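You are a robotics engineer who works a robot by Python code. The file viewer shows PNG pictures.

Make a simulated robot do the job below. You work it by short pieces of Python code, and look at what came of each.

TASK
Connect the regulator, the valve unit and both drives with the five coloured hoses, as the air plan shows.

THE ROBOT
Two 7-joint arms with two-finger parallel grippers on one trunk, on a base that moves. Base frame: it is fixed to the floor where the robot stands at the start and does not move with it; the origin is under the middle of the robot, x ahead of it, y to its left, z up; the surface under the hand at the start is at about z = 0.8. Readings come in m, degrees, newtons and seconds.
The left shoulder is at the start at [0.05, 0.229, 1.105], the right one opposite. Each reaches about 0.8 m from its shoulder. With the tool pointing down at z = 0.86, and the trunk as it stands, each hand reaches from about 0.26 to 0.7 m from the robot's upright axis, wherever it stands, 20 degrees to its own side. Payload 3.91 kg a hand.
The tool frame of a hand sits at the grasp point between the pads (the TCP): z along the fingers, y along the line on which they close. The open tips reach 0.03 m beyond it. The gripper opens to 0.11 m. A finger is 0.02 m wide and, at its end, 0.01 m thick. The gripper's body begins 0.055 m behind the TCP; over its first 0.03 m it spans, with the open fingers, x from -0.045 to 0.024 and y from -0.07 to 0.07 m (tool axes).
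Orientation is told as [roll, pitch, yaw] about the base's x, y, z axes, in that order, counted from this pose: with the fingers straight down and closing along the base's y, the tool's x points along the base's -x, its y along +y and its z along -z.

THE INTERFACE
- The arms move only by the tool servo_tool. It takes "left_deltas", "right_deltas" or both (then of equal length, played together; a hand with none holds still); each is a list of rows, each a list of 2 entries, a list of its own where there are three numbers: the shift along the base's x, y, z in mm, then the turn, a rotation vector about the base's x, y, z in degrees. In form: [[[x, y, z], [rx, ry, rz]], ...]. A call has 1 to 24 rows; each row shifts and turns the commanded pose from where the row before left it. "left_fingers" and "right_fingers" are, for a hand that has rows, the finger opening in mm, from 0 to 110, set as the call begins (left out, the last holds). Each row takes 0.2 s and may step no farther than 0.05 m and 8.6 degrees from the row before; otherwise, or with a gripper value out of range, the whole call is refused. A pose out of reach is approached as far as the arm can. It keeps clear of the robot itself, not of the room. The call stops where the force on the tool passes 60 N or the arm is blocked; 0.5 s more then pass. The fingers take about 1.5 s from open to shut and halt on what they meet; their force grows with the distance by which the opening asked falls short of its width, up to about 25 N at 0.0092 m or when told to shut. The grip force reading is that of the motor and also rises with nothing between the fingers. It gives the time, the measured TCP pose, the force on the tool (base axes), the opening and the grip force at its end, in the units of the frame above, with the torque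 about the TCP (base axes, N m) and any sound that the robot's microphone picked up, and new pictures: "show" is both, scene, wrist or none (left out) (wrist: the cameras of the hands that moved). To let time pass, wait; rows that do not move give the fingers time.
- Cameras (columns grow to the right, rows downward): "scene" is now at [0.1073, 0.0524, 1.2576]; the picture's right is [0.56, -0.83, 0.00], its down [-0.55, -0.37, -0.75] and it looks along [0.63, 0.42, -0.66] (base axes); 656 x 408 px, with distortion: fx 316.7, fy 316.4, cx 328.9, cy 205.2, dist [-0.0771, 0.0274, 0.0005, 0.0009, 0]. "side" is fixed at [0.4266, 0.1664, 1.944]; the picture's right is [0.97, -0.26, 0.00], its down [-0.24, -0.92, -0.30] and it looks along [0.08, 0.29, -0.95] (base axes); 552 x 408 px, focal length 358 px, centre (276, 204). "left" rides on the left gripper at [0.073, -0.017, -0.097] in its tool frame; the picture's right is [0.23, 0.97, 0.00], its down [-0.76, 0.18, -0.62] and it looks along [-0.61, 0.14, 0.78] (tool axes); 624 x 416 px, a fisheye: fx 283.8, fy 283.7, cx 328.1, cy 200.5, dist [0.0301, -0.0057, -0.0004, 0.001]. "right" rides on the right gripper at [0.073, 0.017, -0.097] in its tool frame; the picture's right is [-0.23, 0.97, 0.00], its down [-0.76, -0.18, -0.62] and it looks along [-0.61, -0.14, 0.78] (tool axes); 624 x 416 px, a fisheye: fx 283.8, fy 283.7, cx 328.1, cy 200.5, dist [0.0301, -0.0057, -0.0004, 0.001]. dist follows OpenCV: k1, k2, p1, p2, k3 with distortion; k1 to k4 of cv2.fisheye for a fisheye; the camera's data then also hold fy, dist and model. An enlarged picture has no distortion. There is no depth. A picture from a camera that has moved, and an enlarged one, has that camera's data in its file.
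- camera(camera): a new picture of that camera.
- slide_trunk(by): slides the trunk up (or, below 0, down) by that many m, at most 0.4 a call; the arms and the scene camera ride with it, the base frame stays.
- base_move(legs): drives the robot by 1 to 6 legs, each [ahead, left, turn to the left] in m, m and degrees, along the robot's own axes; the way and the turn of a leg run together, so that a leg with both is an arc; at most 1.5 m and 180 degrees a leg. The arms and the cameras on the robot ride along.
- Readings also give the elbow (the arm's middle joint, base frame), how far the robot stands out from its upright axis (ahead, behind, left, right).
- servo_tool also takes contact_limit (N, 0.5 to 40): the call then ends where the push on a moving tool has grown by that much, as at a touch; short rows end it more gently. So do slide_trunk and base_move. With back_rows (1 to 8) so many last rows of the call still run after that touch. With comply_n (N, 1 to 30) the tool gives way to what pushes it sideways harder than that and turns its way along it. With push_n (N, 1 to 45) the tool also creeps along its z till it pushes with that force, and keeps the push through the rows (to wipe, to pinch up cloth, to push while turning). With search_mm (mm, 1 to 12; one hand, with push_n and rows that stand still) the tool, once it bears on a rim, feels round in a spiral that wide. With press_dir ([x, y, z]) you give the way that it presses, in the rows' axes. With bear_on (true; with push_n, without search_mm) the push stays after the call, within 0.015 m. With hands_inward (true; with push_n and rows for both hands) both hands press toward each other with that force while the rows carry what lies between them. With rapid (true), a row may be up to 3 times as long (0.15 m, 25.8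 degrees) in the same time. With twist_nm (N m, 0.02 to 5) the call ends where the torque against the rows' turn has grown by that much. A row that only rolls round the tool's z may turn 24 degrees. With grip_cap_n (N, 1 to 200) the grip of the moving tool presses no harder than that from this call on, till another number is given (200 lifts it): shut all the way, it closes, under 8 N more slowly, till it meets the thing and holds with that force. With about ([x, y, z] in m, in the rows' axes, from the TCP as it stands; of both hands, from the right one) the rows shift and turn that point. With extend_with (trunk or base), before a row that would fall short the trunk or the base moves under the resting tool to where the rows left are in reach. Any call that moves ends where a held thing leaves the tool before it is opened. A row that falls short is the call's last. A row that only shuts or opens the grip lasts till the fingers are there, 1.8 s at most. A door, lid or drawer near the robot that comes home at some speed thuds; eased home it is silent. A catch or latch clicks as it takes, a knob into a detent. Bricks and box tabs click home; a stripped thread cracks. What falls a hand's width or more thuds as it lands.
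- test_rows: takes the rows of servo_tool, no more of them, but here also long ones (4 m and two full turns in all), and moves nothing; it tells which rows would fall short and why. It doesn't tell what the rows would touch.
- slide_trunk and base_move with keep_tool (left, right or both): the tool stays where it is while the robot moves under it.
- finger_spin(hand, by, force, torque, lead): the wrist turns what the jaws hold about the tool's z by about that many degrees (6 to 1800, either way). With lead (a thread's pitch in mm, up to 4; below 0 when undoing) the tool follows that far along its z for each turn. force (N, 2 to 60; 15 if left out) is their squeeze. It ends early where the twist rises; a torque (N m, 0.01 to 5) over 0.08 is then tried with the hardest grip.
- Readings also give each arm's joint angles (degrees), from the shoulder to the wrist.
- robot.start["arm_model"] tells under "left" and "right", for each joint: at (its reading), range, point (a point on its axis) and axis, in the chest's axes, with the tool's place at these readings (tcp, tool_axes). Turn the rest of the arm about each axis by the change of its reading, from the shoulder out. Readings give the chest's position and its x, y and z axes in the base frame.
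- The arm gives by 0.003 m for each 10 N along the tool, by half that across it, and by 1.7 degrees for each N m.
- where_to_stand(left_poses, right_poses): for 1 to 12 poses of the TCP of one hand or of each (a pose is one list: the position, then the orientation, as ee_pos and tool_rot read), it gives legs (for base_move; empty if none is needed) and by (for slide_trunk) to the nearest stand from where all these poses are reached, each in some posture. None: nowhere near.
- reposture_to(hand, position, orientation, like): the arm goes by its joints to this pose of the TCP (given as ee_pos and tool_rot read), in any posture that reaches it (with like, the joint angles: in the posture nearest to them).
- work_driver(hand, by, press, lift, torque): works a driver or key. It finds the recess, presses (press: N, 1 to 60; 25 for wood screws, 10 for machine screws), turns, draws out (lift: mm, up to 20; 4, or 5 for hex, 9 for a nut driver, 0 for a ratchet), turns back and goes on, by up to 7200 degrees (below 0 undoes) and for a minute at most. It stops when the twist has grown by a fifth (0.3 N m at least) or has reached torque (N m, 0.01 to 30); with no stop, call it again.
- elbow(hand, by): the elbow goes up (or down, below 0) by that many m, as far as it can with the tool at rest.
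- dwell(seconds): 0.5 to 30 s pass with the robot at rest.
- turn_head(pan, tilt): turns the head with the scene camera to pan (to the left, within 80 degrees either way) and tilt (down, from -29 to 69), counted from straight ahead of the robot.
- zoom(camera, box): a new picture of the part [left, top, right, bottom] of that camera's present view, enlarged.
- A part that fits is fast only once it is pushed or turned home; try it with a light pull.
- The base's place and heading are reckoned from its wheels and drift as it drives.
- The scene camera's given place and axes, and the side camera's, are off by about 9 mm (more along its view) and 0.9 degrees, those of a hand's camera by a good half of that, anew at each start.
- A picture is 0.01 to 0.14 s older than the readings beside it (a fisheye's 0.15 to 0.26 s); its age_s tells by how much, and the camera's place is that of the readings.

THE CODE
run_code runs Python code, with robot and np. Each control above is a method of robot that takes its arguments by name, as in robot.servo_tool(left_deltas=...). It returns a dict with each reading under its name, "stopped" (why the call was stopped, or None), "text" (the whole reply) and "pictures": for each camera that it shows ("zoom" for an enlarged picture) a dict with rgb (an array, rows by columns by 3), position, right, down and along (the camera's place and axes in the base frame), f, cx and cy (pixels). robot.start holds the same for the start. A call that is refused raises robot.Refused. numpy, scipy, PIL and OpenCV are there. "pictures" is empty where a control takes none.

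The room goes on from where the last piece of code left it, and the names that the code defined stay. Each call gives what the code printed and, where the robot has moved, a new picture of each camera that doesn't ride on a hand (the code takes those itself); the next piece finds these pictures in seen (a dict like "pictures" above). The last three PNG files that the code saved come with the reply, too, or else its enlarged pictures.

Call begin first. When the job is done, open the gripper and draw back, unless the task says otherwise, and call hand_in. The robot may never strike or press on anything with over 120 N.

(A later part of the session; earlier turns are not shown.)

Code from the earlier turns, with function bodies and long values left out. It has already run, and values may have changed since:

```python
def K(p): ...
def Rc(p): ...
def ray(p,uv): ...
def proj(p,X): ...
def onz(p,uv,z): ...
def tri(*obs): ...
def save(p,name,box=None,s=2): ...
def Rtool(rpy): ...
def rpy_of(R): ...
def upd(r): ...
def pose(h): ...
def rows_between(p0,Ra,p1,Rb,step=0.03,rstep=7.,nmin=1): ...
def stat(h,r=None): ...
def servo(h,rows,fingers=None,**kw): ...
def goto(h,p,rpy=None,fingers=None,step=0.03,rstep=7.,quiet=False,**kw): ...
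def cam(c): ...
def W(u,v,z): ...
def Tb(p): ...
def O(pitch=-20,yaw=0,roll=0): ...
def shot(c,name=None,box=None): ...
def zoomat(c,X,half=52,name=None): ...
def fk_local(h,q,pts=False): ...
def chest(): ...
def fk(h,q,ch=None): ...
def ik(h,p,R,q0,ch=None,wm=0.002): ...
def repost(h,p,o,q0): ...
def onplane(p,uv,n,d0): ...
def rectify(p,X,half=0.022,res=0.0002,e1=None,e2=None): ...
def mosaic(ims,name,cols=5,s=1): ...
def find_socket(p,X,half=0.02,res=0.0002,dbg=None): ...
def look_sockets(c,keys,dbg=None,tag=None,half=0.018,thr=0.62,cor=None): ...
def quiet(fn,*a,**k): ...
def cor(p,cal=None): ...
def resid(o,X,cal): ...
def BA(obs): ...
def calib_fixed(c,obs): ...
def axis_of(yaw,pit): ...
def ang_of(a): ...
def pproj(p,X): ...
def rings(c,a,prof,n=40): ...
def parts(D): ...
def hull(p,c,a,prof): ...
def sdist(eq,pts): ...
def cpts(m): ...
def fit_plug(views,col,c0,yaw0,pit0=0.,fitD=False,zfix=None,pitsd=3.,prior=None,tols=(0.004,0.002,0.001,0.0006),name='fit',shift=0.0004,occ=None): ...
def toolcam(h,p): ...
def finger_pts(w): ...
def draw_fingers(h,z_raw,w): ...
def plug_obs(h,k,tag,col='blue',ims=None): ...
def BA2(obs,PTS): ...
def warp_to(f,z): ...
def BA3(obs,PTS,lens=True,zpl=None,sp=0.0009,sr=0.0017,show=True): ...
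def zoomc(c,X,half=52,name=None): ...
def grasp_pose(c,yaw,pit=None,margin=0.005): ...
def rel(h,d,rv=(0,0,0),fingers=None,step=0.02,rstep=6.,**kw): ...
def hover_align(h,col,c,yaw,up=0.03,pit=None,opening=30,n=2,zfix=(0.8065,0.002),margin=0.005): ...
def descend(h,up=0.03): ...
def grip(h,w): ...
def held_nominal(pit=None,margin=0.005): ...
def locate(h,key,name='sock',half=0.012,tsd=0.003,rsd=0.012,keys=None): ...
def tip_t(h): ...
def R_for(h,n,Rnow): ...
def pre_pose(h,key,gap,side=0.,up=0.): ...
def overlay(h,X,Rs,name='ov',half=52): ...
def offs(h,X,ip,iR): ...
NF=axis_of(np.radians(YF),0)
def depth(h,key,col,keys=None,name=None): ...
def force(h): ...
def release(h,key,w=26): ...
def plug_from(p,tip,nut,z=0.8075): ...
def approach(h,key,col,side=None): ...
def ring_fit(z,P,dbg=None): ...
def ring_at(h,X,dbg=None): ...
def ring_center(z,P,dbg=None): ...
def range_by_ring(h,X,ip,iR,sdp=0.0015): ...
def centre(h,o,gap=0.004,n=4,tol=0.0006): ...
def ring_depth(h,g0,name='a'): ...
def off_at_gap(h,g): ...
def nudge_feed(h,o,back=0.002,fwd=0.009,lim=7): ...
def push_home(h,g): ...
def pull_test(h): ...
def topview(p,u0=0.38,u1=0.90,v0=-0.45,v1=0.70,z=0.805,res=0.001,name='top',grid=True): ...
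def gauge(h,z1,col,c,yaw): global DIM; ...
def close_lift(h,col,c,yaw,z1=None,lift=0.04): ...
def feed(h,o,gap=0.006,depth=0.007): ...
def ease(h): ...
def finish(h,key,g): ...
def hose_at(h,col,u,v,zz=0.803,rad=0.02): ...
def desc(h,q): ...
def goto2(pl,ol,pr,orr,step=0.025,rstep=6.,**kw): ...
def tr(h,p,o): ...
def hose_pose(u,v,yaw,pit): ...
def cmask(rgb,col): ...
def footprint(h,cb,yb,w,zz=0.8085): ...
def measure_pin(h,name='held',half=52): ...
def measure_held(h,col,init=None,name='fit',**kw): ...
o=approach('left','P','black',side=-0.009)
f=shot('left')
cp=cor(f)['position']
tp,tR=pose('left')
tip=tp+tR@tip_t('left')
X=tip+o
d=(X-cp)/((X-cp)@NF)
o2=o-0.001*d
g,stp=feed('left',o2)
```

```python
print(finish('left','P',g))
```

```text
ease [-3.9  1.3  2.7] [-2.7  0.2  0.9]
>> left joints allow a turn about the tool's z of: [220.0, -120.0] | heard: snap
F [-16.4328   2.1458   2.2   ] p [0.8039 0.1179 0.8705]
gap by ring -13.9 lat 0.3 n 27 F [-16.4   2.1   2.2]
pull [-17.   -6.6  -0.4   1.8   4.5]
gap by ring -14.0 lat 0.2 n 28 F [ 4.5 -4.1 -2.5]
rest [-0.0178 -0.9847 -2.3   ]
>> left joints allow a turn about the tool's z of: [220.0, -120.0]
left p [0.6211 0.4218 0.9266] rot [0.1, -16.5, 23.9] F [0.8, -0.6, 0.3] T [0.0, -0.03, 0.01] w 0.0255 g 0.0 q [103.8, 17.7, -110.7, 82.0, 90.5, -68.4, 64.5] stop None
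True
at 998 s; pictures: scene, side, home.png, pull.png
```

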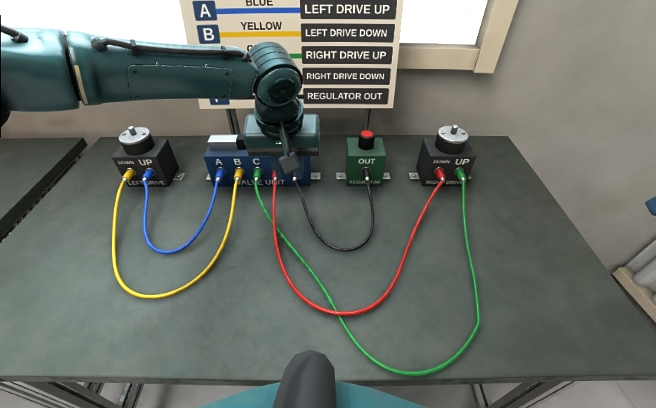

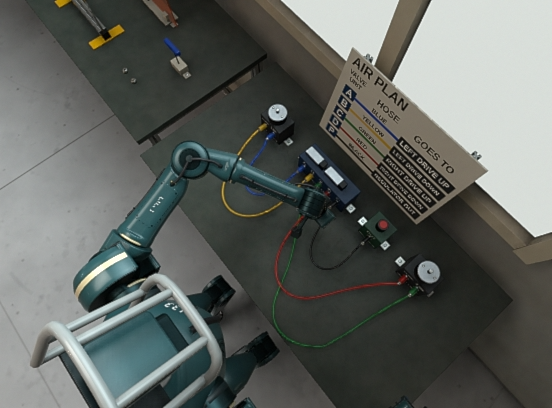

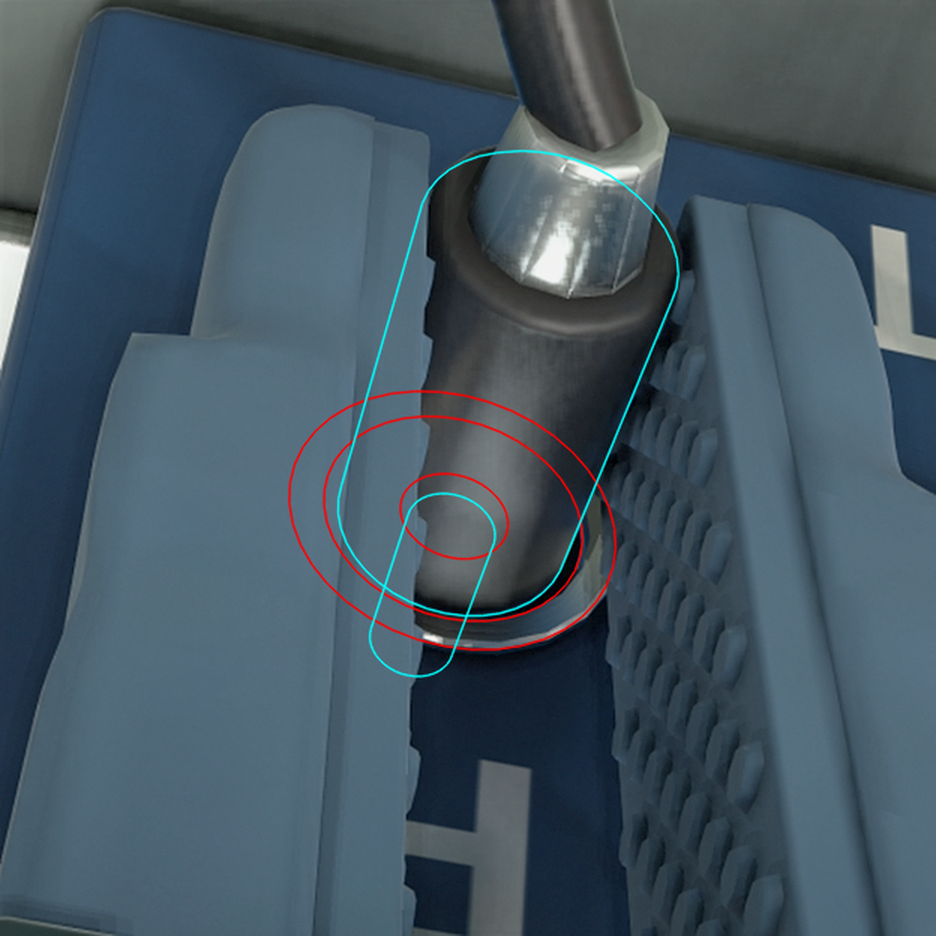

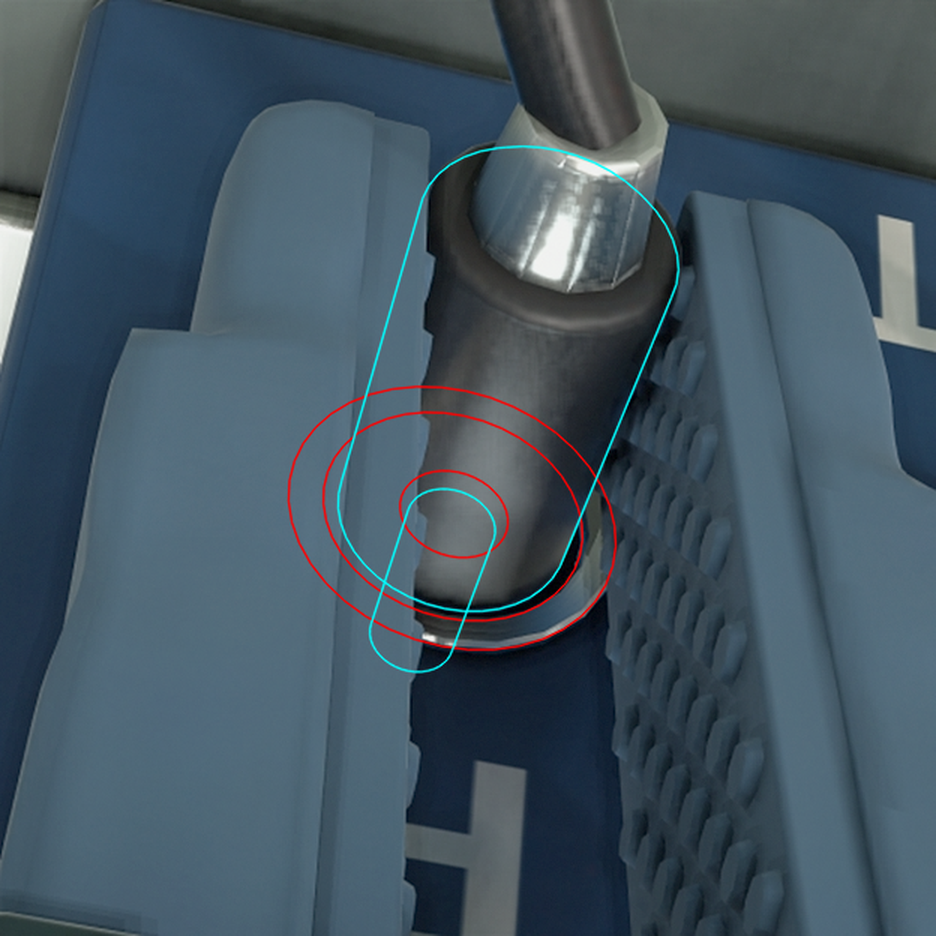

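```python
goto('left',W(0.70,0.14,1.0),O(-17,0))
goto('left',W(0.54,0.47,1.04),O(-17,0),fingers=80)
goto('right',W(0.53,-0.38,1.04),O(-17,0),fingers=80)
r=robot.turn_head(pan=4,tilt=30); upd(r)
robot.dwell(seconds=2)
f=shot('scene'); save(f,'final_scene',s=2)
ims=[zoomc('scene',W(0.81,v,0.85),hf)['rgb'] for v,hf in[(0.46,45),(0.20,65),(-0.03,45),(-0.21,45)]]
mosaic(ims,'final_front',cols=2)
ims=[zoomc('side',W(0.81,v,0.85),hf)['rgb'] for v,hf in[(0.46,24),(0.20,36),(-0.03,24),(-0.21,24)]]
mosaic(ims,'final_top',cols=2)
```

```text
>> left joints allow a turn about the tool's z of: [240.0, -100.0]
left p [0.5751 0.4219 0.9985] rot [-0.1, -16.8, 25.1] F [-0.3, -0.7, 0.0] T [-0.02, 0.01, 0.02] w 0.0255 g 0.0 q [113.4, 24.7, -107.8, 93.9, 95.0, -74.8, 68.4] stop None
>> left joints allow a turn about the tool's z of: [200.0, -140.0]
left p [0.292  0.6557 1.0398] rot [-0.1, -17.0, 24.9] F [0.5, 0.4, 0.3] T [0.01, -0.02, 0.0] w 0.0797 g 0.1 q [128.0, 93.2, -103.4, 122.6, 93.1, -97.1, 30.4] stop None
>> right joints allow a turn about the tool's z of: [150.0, -190.0]
right p [ 0.6392 -0.119   1.0387] rot [0.1, -17.1, 24.9] F [-0.5, 0.5, 0.7] T [0.03, 0.03, -0.02] w 0.0802 g 0.0 q [84.2, 96.3, -62.5, 118.5, 94.7, -92.9, 22.2] stop None
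at 1006 s; pictures: scene, side, final_scene.png, final_front.png, final_top.png
```

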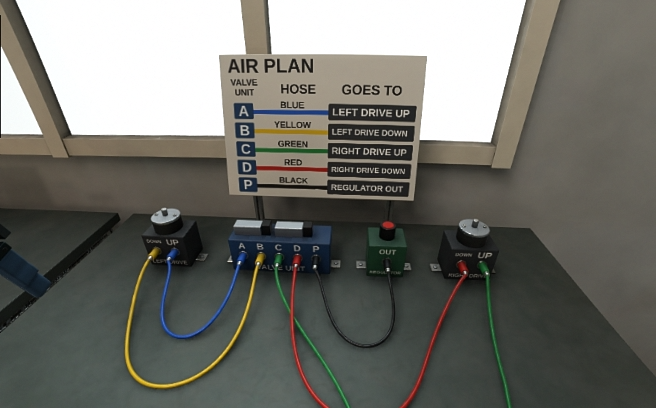

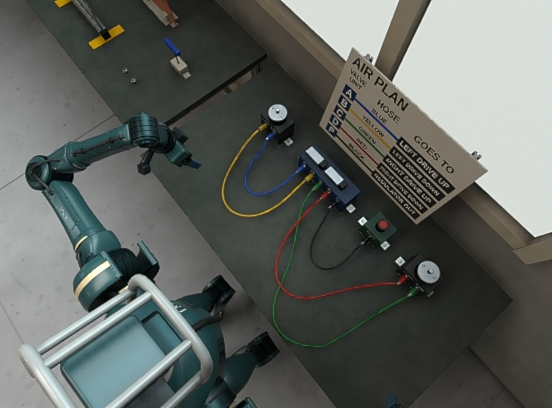

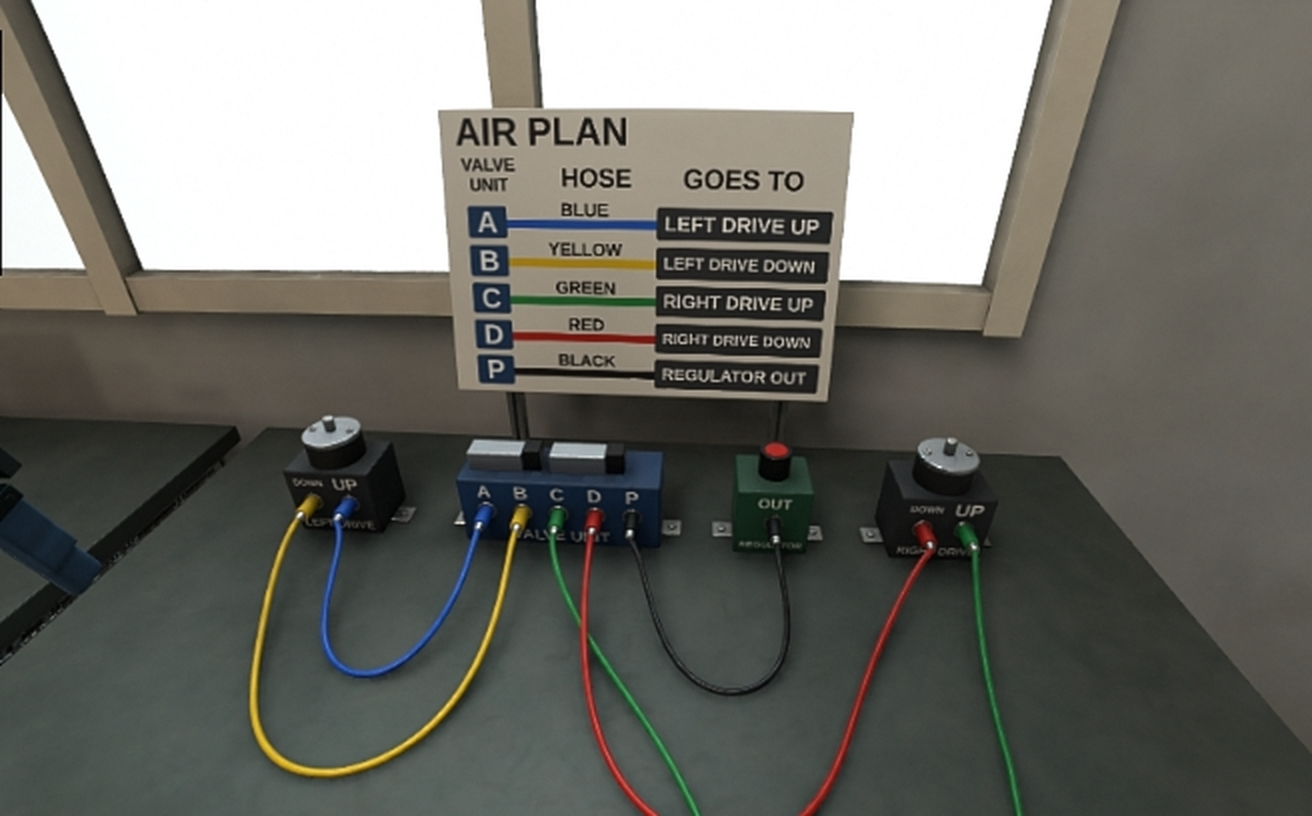

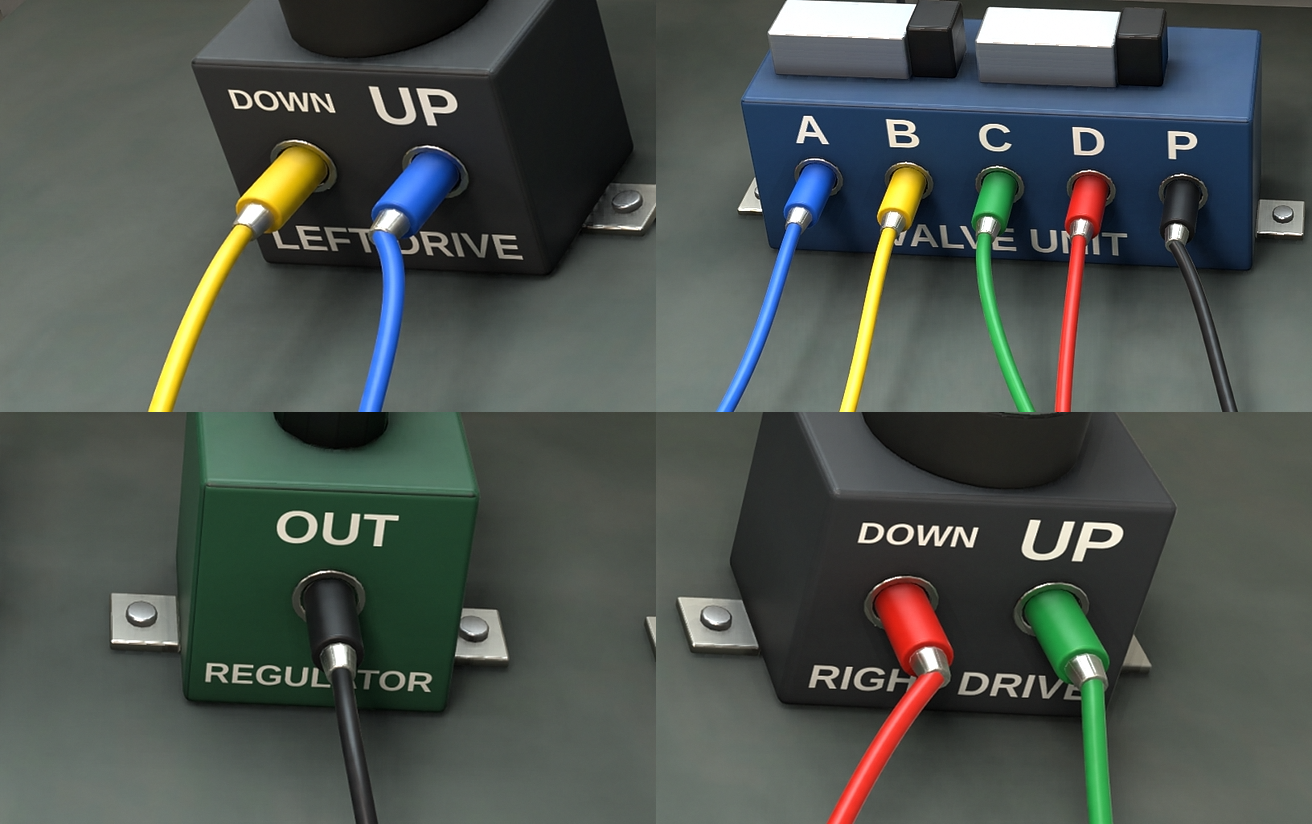

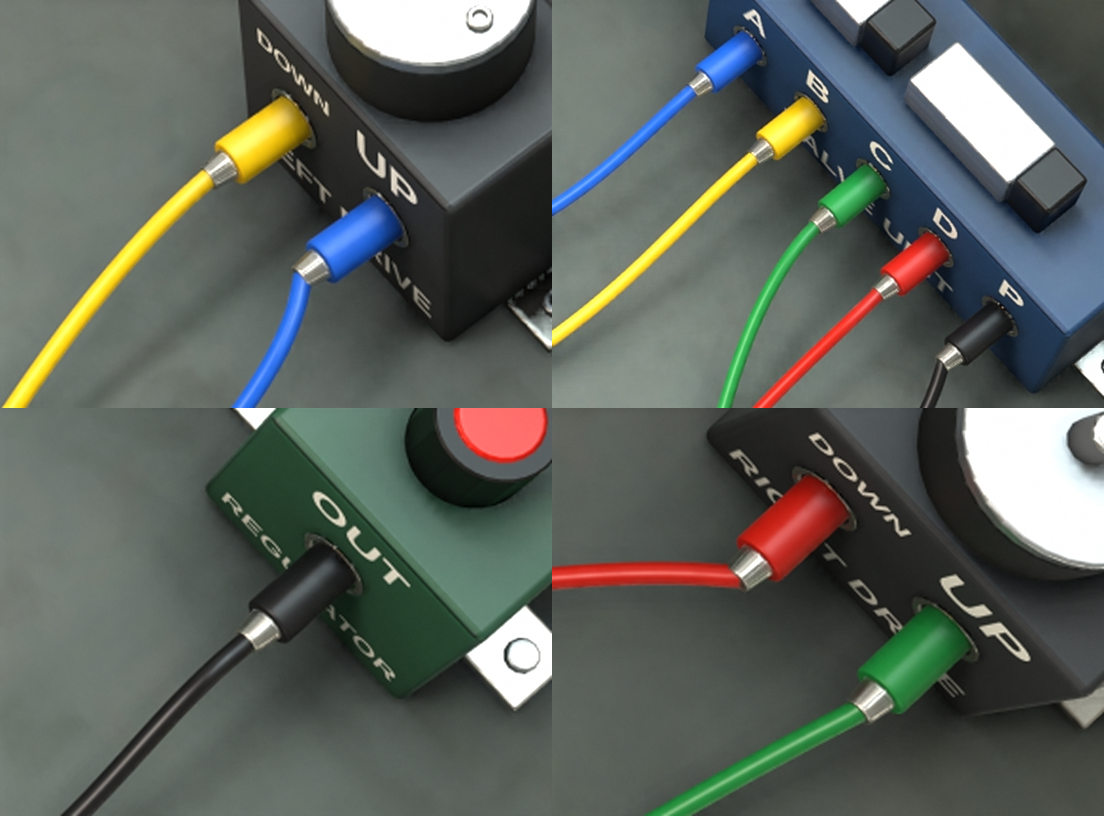

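Request:
hand_in()

```text
Handed in.
```

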